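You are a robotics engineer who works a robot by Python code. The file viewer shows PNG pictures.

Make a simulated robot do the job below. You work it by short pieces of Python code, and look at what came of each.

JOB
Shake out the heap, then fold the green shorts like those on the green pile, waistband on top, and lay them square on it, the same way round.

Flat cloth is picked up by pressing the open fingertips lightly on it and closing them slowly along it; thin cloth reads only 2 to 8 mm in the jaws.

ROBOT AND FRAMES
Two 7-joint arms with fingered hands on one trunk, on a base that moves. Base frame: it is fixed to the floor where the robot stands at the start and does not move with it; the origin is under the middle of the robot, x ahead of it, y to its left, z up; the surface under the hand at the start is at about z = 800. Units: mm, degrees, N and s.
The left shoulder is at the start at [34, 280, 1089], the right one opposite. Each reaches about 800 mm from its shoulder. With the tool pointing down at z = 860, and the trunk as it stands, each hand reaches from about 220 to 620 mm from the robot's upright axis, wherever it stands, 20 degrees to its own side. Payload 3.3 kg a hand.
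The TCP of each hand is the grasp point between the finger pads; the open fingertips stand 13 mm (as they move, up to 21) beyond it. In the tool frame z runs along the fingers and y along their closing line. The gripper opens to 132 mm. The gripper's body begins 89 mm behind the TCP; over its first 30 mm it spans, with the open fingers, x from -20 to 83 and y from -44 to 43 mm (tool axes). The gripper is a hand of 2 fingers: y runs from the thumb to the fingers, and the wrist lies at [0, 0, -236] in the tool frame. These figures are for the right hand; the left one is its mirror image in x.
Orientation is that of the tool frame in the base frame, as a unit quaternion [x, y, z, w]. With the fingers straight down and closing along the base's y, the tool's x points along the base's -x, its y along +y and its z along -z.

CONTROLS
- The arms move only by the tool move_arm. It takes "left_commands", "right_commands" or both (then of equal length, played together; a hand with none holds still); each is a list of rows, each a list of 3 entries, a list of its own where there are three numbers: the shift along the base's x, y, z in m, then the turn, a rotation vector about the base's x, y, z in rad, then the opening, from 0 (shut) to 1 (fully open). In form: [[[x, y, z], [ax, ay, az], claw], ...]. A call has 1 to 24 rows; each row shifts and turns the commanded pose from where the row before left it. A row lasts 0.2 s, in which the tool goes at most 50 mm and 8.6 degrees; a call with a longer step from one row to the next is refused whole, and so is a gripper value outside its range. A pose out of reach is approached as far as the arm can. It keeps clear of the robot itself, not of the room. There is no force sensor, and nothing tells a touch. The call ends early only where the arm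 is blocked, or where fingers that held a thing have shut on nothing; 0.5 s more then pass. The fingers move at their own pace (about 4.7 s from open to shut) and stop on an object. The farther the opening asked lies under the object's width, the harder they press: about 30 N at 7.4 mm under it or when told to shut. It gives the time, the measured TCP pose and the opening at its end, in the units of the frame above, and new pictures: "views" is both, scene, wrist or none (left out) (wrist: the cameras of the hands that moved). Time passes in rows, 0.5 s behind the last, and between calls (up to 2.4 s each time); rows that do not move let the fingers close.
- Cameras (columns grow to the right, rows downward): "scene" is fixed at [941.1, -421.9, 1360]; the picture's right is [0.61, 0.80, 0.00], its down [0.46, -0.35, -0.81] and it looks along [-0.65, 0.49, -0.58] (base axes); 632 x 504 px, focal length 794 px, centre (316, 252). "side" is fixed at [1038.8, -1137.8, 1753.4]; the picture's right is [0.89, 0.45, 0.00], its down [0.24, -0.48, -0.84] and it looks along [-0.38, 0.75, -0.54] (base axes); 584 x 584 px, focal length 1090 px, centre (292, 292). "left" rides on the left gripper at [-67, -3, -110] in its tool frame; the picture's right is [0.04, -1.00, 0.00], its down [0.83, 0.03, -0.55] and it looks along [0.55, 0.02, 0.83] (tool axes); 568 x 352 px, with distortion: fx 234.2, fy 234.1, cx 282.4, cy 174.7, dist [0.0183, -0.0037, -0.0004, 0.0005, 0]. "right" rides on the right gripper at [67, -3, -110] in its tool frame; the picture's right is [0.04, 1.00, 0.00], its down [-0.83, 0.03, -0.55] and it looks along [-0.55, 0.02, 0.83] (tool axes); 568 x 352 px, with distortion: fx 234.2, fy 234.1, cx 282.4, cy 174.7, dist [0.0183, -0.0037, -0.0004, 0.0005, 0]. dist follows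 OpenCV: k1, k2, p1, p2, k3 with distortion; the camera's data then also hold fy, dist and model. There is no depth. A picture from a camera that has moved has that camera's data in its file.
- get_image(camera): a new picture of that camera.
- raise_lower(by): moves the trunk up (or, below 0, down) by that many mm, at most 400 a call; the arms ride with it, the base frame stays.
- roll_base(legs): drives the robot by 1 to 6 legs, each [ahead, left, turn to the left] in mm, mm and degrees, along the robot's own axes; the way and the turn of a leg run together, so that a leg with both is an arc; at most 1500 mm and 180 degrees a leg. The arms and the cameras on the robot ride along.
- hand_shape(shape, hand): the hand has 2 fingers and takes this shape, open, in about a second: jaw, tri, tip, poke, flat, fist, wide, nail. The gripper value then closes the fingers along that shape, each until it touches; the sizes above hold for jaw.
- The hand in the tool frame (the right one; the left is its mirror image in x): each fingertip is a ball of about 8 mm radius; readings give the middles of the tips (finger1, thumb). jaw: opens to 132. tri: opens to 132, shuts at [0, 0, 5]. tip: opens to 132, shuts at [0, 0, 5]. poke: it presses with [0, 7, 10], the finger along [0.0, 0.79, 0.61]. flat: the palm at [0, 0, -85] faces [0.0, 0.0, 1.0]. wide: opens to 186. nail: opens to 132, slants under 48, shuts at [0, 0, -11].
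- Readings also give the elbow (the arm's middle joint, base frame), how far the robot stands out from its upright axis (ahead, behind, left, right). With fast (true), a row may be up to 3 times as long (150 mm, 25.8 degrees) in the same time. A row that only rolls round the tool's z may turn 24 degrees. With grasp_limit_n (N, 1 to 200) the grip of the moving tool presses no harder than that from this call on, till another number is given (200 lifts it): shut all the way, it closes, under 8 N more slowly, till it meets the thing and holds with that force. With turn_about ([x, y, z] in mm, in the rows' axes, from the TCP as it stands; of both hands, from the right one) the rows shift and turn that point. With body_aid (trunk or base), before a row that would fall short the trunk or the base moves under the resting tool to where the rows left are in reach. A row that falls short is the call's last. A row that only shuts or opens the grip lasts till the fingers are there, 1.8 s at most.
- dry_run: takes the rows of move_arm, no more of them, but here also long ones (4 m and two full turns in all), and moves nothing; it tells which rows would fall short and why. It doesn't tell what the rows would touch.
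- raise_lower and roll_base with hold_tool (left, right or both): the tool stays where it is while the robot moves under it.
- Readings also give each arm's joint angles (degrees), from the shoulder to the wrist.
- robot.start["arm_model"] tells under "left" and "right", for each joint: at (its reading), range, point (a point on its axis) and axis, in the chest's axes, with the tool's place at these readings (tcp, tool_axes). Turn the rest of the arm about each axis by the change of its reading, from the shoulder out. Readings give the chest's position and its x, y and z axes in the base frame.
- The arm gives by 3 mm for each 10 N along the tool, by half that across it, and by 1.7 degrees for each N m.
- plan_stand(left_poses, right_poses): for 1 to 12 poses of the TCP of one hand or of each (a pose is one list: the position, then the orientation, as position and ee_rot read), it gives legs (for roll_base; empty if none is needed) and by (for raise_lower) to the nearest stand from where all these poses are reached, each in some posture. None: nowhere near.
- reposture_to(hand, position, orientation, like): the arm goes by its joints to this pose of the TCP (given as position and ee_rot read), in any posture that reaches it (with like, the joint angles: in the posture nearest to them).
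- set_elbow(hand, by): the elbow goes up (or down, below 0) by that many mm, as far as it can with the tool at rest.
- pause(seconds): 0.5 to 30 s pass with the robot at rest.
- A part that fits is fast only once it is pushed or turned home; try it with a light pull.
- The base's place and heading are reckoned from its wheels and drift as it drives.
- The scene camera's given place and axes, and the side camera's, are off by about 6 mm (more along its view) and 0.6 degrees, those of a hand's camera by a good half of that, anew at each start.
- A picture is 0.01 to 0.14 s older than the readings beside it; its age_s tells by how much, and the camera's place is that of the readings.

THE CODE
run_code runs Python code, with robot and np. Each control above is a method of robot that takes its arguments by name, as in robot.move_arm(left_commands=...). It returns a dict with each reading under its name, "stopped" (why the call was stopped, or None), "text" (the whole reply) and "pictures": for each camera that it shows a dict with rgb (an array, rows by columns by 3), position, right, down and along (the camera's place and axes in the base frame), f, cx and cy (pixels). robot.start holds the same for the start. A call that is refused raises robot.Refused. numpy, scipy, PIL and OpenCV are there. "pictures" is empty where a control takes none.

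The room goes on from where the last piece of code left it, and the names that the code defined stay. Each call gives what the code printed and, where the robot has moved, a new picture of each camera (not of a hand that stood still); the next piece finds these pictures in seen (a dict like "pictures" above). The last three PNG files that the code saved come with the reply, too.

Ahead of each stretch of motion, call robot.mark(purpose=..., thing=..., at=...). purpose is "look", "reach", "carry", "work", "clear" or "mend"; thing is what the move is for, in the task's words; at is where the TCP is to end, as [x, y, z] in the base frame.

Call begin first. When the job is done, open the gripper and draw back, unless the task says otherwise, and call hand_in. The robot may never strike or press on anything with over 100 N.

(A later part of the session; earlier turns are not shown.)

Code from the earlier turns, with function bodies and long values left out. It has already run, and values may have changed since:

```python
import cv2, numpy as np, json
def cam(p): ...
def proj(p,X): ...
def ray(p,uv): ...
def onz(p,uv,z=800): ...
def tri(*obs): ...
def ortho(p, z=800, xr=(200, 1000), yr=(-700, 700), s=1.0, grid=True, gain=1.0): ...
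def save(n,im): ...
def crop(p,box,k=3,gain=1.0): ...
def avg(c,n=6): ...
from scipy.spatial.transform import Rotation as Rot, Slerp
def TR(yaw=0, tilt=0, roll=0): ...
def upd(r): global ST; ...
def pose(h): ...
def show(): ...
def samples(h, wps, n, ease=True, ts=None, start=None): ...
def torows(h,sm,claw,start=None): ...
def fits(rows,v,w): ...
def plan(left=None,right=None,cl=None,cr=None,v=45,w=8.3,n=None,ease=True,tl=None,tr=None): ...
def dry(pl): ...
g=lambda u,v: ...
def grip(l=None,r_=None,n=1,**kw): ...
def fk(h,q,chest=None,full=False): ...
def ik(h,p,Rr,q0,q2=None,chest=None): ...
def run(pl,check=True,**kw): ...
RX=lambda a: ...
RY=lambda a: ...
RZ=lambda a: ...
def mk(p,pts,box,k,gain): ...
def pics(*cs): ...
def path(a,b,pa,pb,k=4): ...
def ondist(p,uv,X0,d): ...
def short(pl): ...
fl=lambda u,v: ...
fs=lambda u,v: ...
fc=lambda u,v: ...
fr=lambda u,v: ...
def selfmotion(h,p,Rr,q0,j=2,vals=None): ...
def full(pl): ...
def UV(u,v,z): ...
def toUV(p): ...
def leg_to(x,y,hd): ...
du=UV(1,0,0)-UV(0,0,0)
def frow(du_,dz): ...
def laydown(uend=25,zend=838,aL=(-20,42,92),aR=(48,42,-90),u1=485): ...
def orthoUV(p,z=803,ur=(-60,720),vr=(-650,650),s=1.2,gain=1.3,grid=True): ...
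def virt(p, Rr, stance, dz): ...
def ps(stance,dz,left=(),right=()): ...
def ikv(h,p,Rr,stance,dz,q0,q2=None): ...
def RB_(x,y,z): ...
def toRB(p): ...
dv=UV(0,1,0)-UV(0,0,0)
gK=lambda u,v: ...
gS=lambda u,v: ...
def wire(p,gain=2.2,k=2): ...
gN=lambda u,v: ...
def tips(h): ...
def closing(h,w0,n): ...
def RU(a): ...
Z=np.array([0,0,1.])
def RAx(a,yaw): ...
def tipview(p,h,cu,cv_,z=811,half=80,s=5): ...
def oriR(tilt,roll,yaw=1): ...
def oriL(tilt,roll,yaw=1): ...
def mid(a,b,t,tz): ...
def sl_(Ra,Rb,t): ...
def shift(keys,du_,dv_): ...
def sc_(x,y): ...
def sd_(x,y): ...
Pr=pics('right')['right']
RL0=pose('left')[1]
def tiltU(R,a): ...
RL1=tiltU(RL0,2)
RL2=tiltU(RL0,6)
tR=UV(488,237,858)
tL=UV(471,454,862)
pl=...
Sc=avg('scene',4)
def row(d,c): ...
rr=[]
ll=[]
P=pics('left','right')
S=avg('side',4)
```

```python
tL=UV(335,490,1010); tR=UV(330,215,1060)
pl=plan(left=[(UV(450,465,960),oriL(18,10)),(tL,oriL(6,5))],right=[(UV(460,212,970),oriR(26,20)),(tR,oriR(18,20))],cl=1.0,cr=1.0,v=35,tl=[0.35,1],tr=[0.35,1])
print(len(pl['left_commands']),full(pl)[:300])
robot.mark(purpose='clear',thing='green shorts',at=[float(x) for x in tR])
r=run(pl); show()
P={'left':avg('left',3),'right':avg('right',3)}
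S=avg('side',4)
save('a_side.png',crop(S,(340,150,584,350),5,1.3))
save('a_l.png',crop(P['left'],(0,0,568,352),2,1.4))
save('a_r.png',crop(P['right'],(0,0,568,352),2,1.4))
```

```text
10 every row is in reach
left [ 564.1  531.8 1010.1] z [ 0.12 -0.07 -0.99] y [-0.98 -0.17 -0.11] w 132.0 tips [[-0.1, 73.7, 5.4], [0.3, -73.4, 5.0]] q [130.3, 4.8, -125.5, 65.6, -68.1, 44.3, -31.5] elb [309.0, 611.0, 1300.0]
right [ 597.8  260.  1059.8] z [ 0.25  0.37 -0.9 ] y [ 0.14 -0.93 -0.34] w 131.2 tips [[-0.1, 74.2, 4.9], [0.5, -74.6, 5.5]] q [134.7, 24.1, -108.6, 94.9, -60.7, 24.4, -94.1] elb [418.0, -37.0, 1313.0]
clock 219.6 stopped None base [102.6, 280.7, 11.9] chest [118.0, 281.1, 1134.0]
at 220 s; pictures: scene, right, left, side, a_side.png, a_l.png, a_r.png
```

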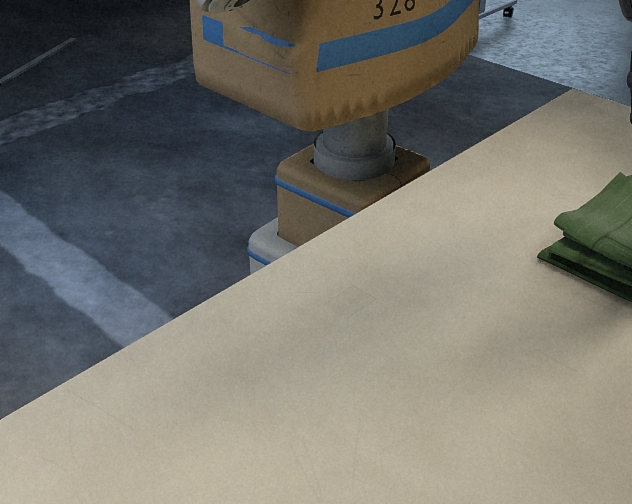

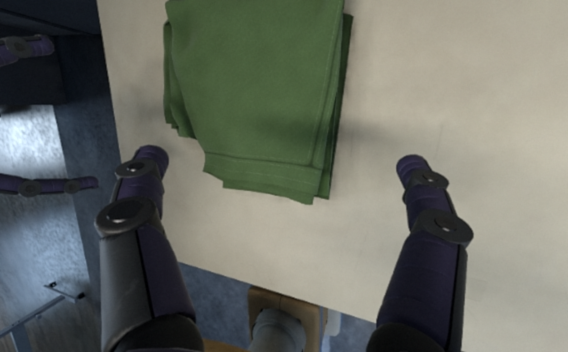

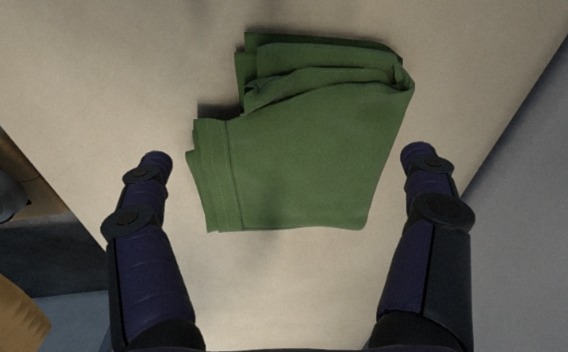

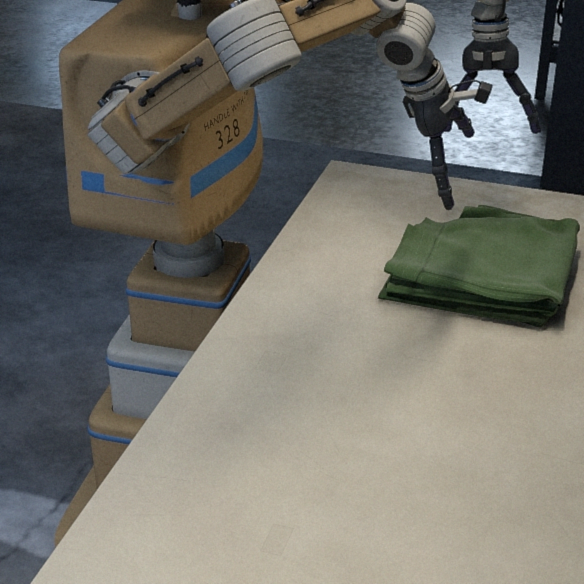

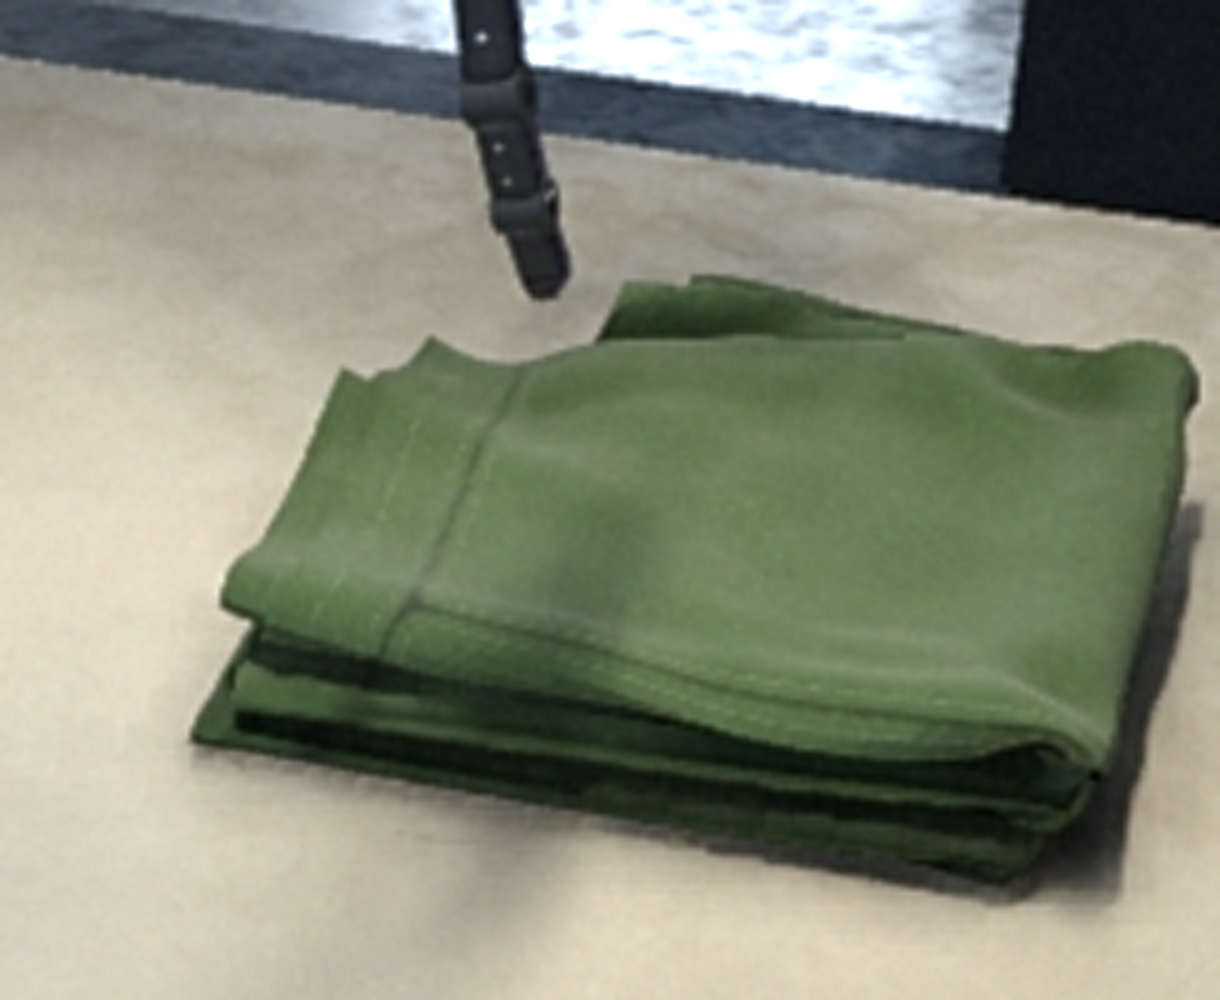

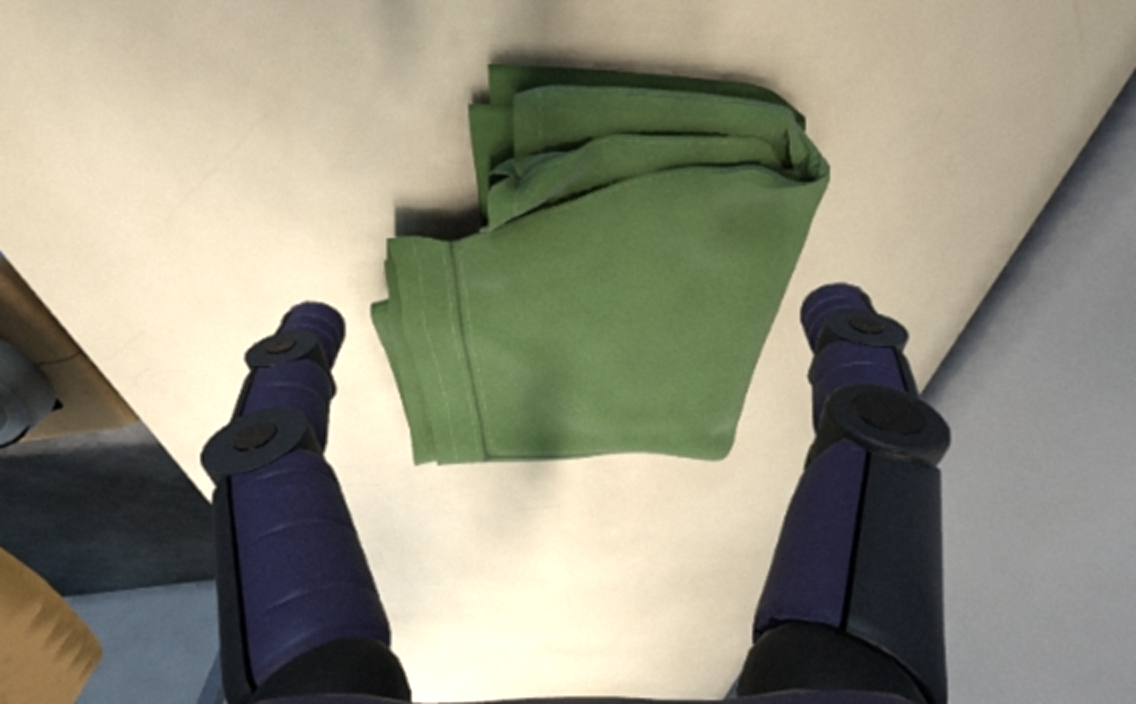

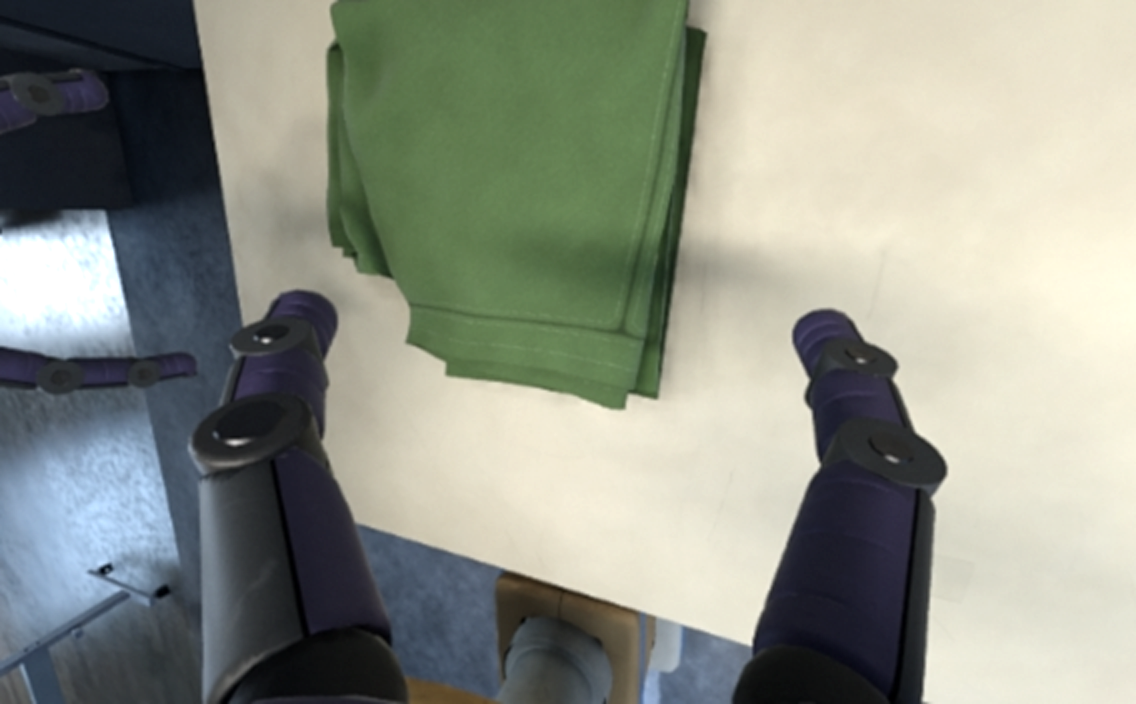

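```python
PL=avg('left',8); PR=avg('right',8); S=avg('side',6)
save('z_l.png',crop(PL,(175,15,425,150),5,1.8))
save('o_l.png',orthoUV(PL,835,(170,560),(170,570),2.5,1.6))
save('o_r.png',orthoUV(PR,835,(170,560),(170,570),2.5,1.4))
```

```text
at 220 s; pictures: z_l.png, o_l.png, o_r.png
```

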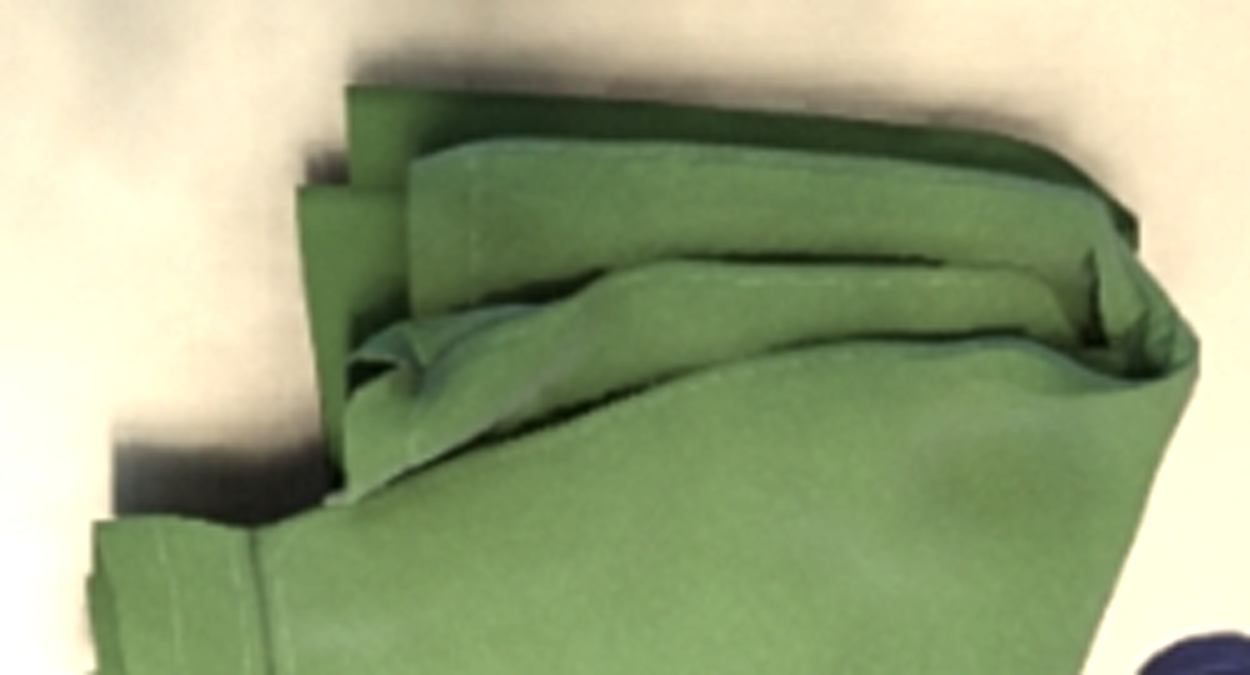

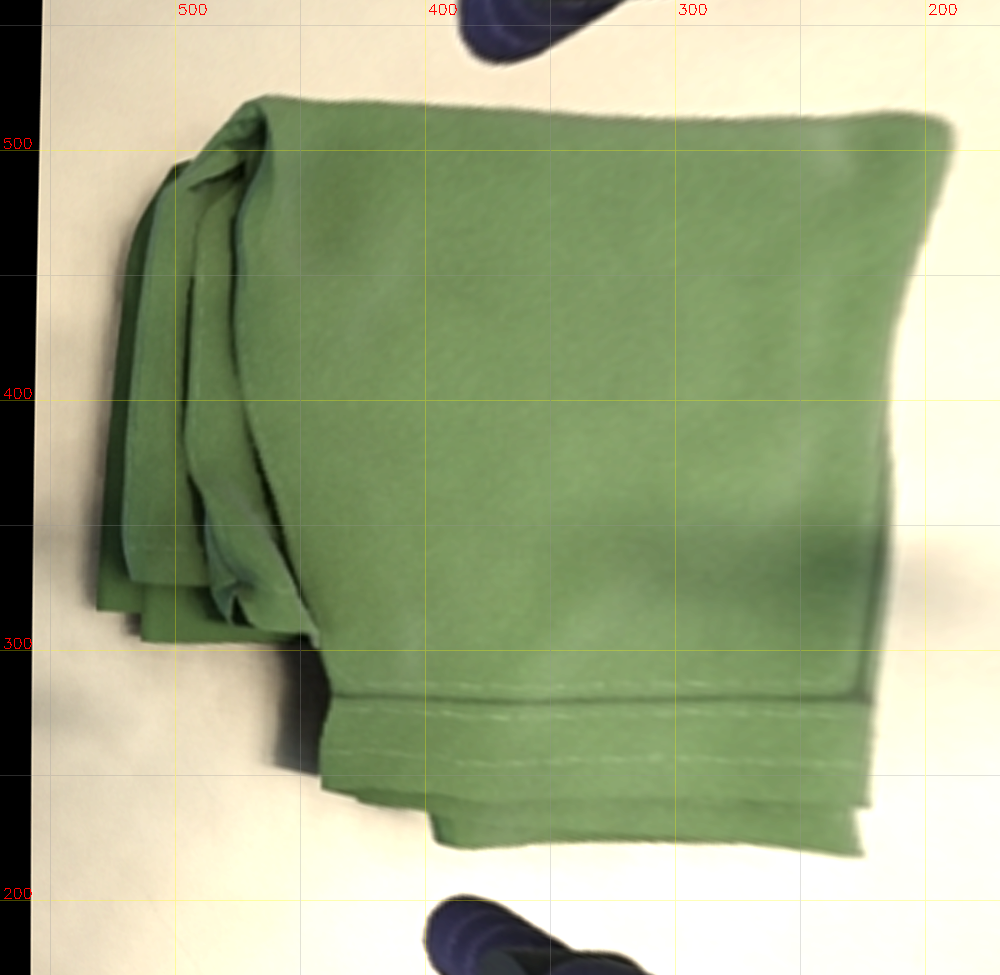

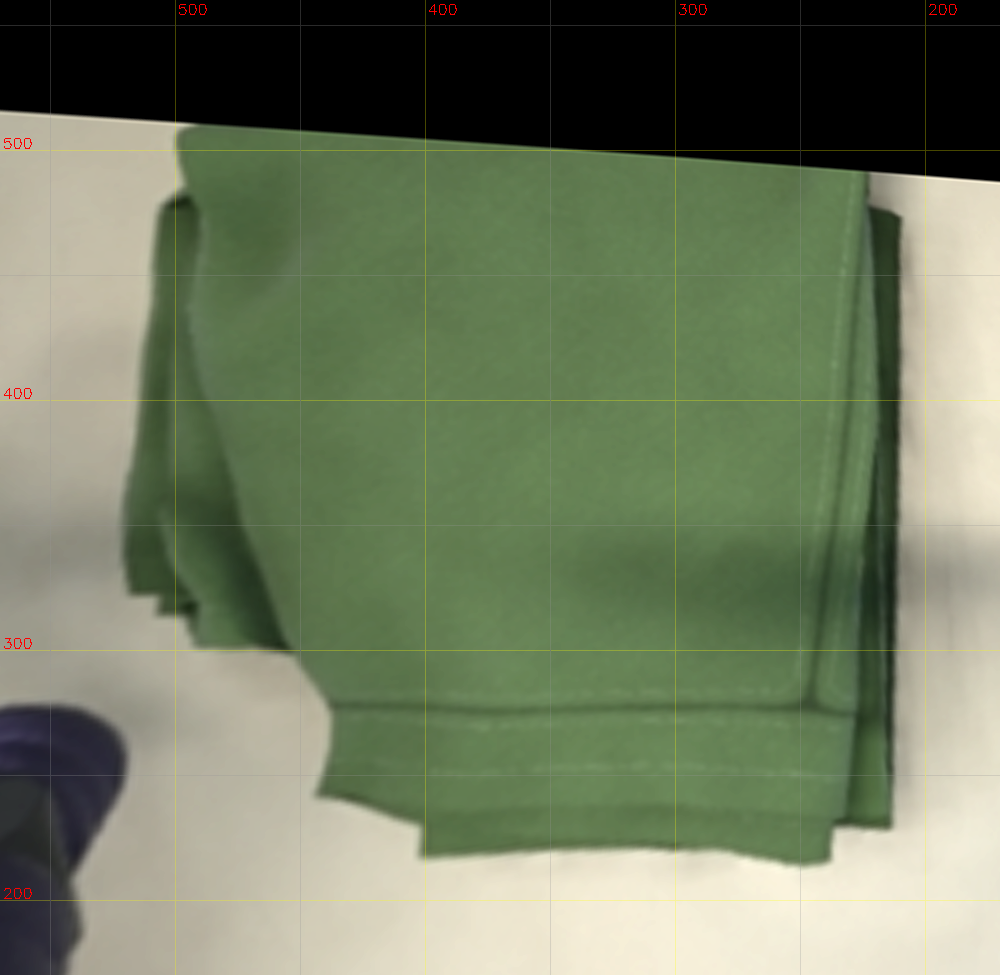

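```python
PL=avg('left',16); PR=avg('right',16); S=avg('side',12)
def enh(im,lo=2,hi=98):
    g=im.astype(float); m=(g[...,1]>g[...,0]*1.12)
    a,b=np.percentile(g[...,1][m],[0.5,99.8]); 
    return np.clip((g-a*0.6)/(b*1.05-a*0.6),0,1).__pow__(0.85).__mul__(255).astype(np.uint8)
save('z_l.png',enh(crop(PL,(228,35,328,125),11,1.0)))
save('z_r.png',enh(crop(PR,(155,75,225,150),13,1.0)))
save('z_s.png',enh(crop(S,(445,195,535,235),13,1.0)))
```

```text
at 220 s; pictures: z_l.png, z_r.png, z_s.png
```

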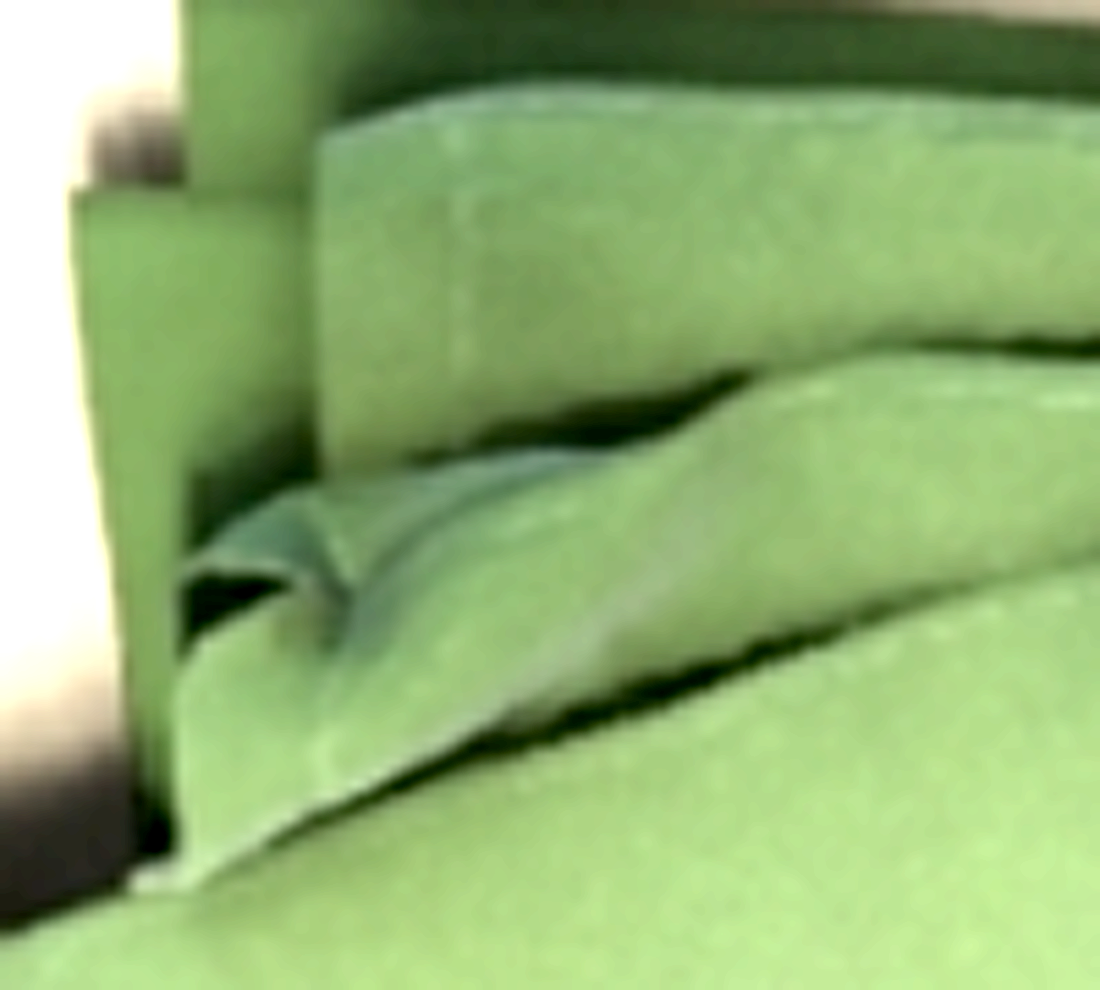

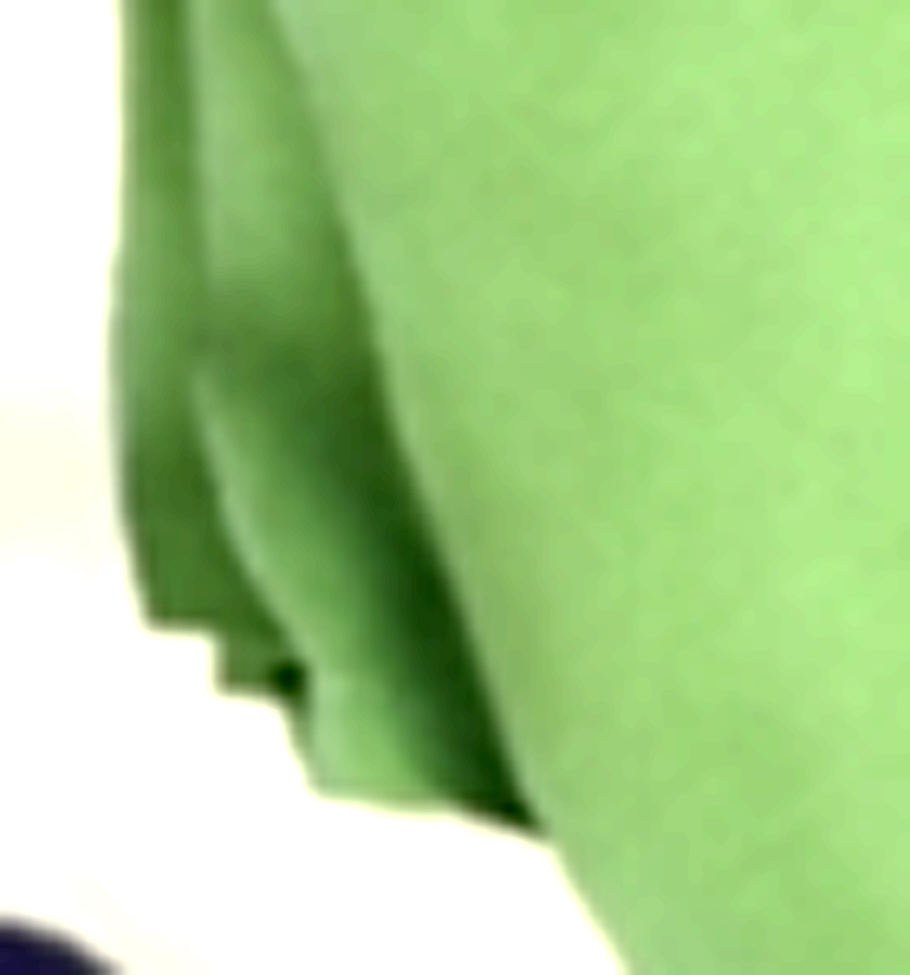

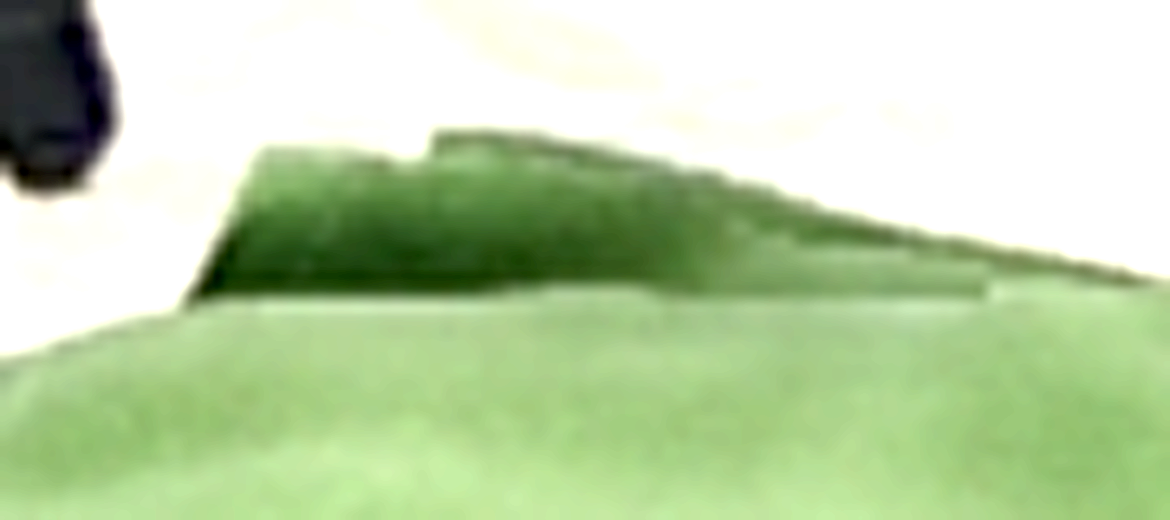

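```python
def L_(x,y,box=(0,0),k=2): return (box[0]+x/k-0.5,box[1]+y/k-0.5)
obs={
 'curl top':[(PL,L_(178,670,(228,35),11)),(PR,L_(315,790,(155,75),13)),(S,L_(262,150,(445,195),13))],
 'low leg hem corner':[(PL,L_(320,140,(228,35),11)),(PR,L_(150,625,(155,75),13)),(S,L_(435,132,(445,195),13))],
 'top waist L':[(PL,L_(388,239)),(PR,L_(407,342)),(S,L_(432,338,(340,150),5))],
 'inner waist L':[(PL,L_(372,305)),(PR,L_(446,376)),(S,L_(343,368,(340,150),5))],
 'waist R':[(PL,L_(414,464)),(PR,L_(625,408)),(S,L_(221,600,(340,150),5))],
 'far L':[(PL,L_(828,172)),(PR,L_(335,5)),(S,L_(1165,345,(340,150),5))],
 'far R':[(PL,L_(728,455)),(S,L_(1105,760,(340,150),5))],
 'pile low waist R':[(PR,L_(659,398)),(S,L_(192,741,(340,150),5))],
}
for k,o in obs.items():
    X,e=tri(*o); s=f'{k}: all {toUV(X)} z {X[2]} {e}'
    if len(o)==3:
        X,e=tri(*o[:2]); s+=f' | hands {toUV(X)} z {X[2]} {e}'
    print(s)
save('o_s.png',orthoUV(S,821,(100,620),(100,650),2))
save('a_side.png',crop(S,(0,0,584,584),2))
```

```text
curl top: all [308.7 474. ] z 853.1 [1.2, 3.4, 2.2] | hands [307.6 473.9] z 854.0 [2.3, 2.3]
low leg hem corner: all [326.1 517.4] z 836.1 [1.8, 3.4, 1.6] | hands [325.4 517.3] z 835.7 [2.6, 2.6]
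top waist L: all [246.2 441.6] z 836.5 [0.9, 2.8, 3.6] | hands [244.1 441.4] z 835.8 [0.9, 0.9]
inner waist L: all [224.6 398.1] z 842.5 [1.7, 4.7, 3.3] | hands [222.3 397.6] z 840.7 [2.9, 2.9]
waist R: all [222.5 237. ] z 843.0 [2.6, 2.3, 4.8] | hands [219.8 236.6] z 842.8 [0.2, 0.2]
far L: all [498.6 476.2] z 858.7 [3.6, 2.6, 2.6] | hands [501.2 476.6] z 856.4 [2.5, 2.5]
far R: all [506.4 216.5] z 850.9 [3.0, 3.0]
pile low waist R: all [221.4 215.8] z 801.9 [3.9, 3.9]
at 220 s; pictures: o_s.png, a_side.png
```

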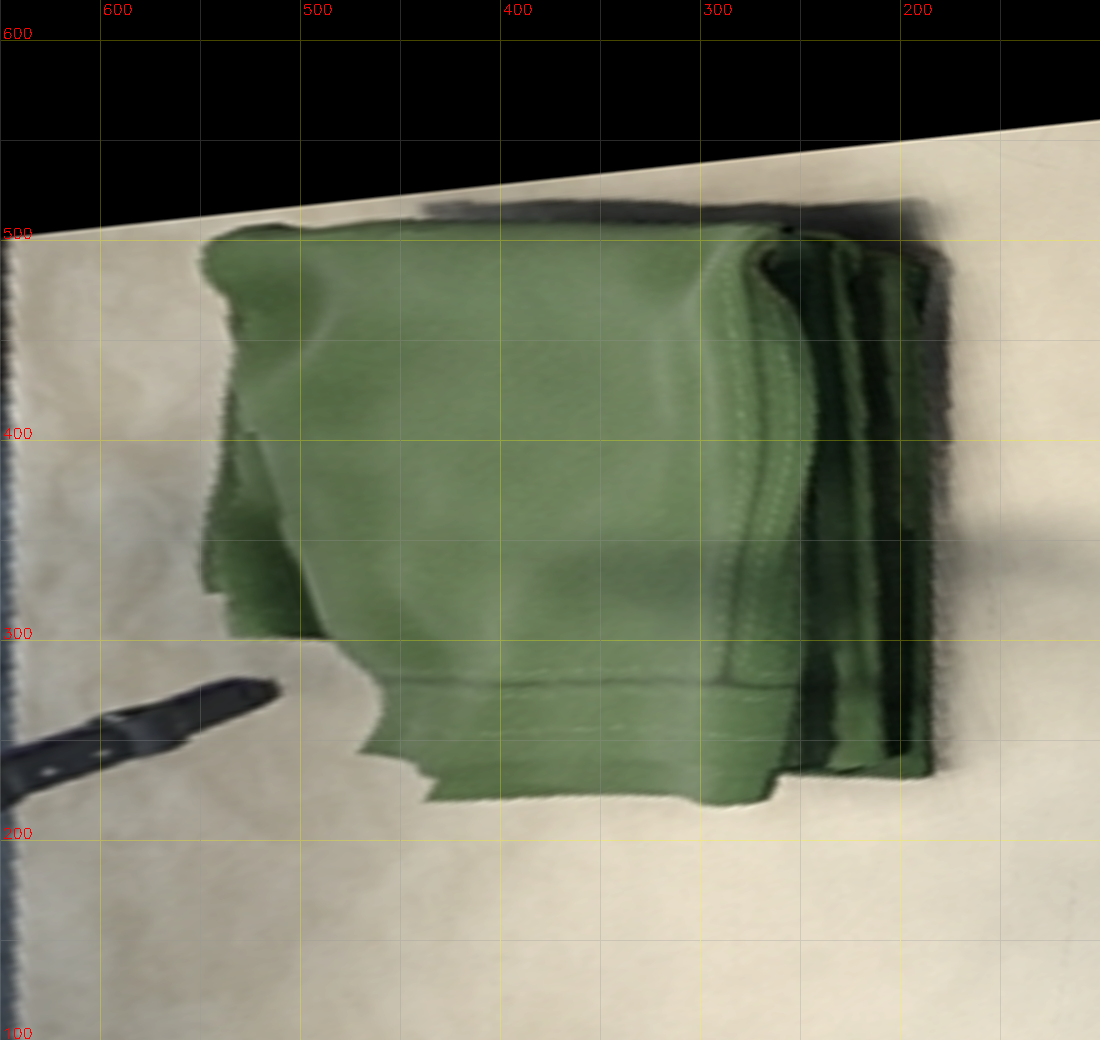

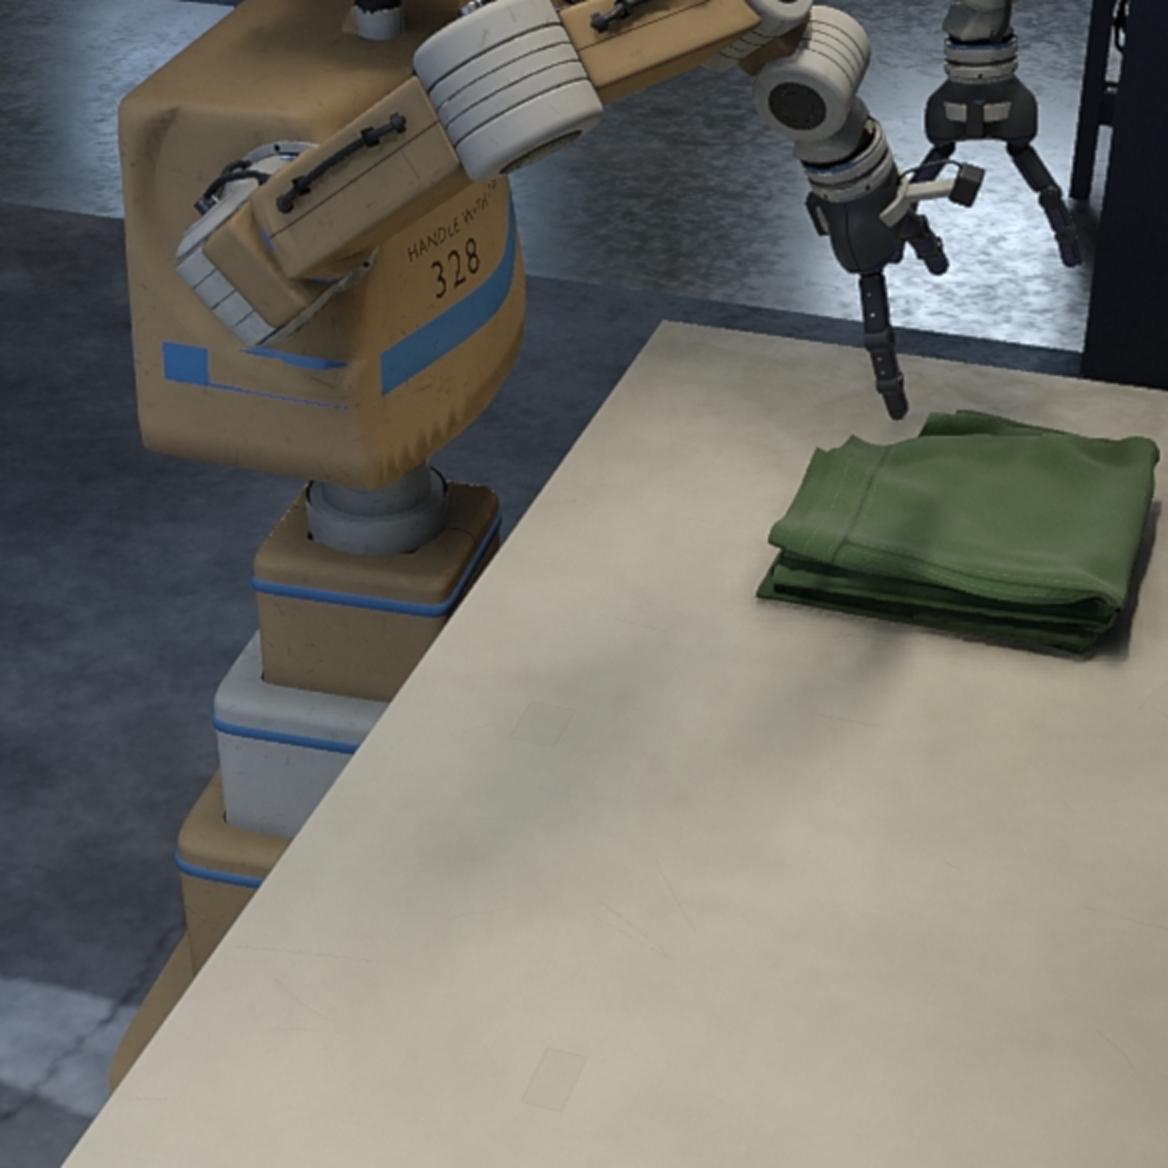

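Request:
hand_in()

```text
Handed in.
```

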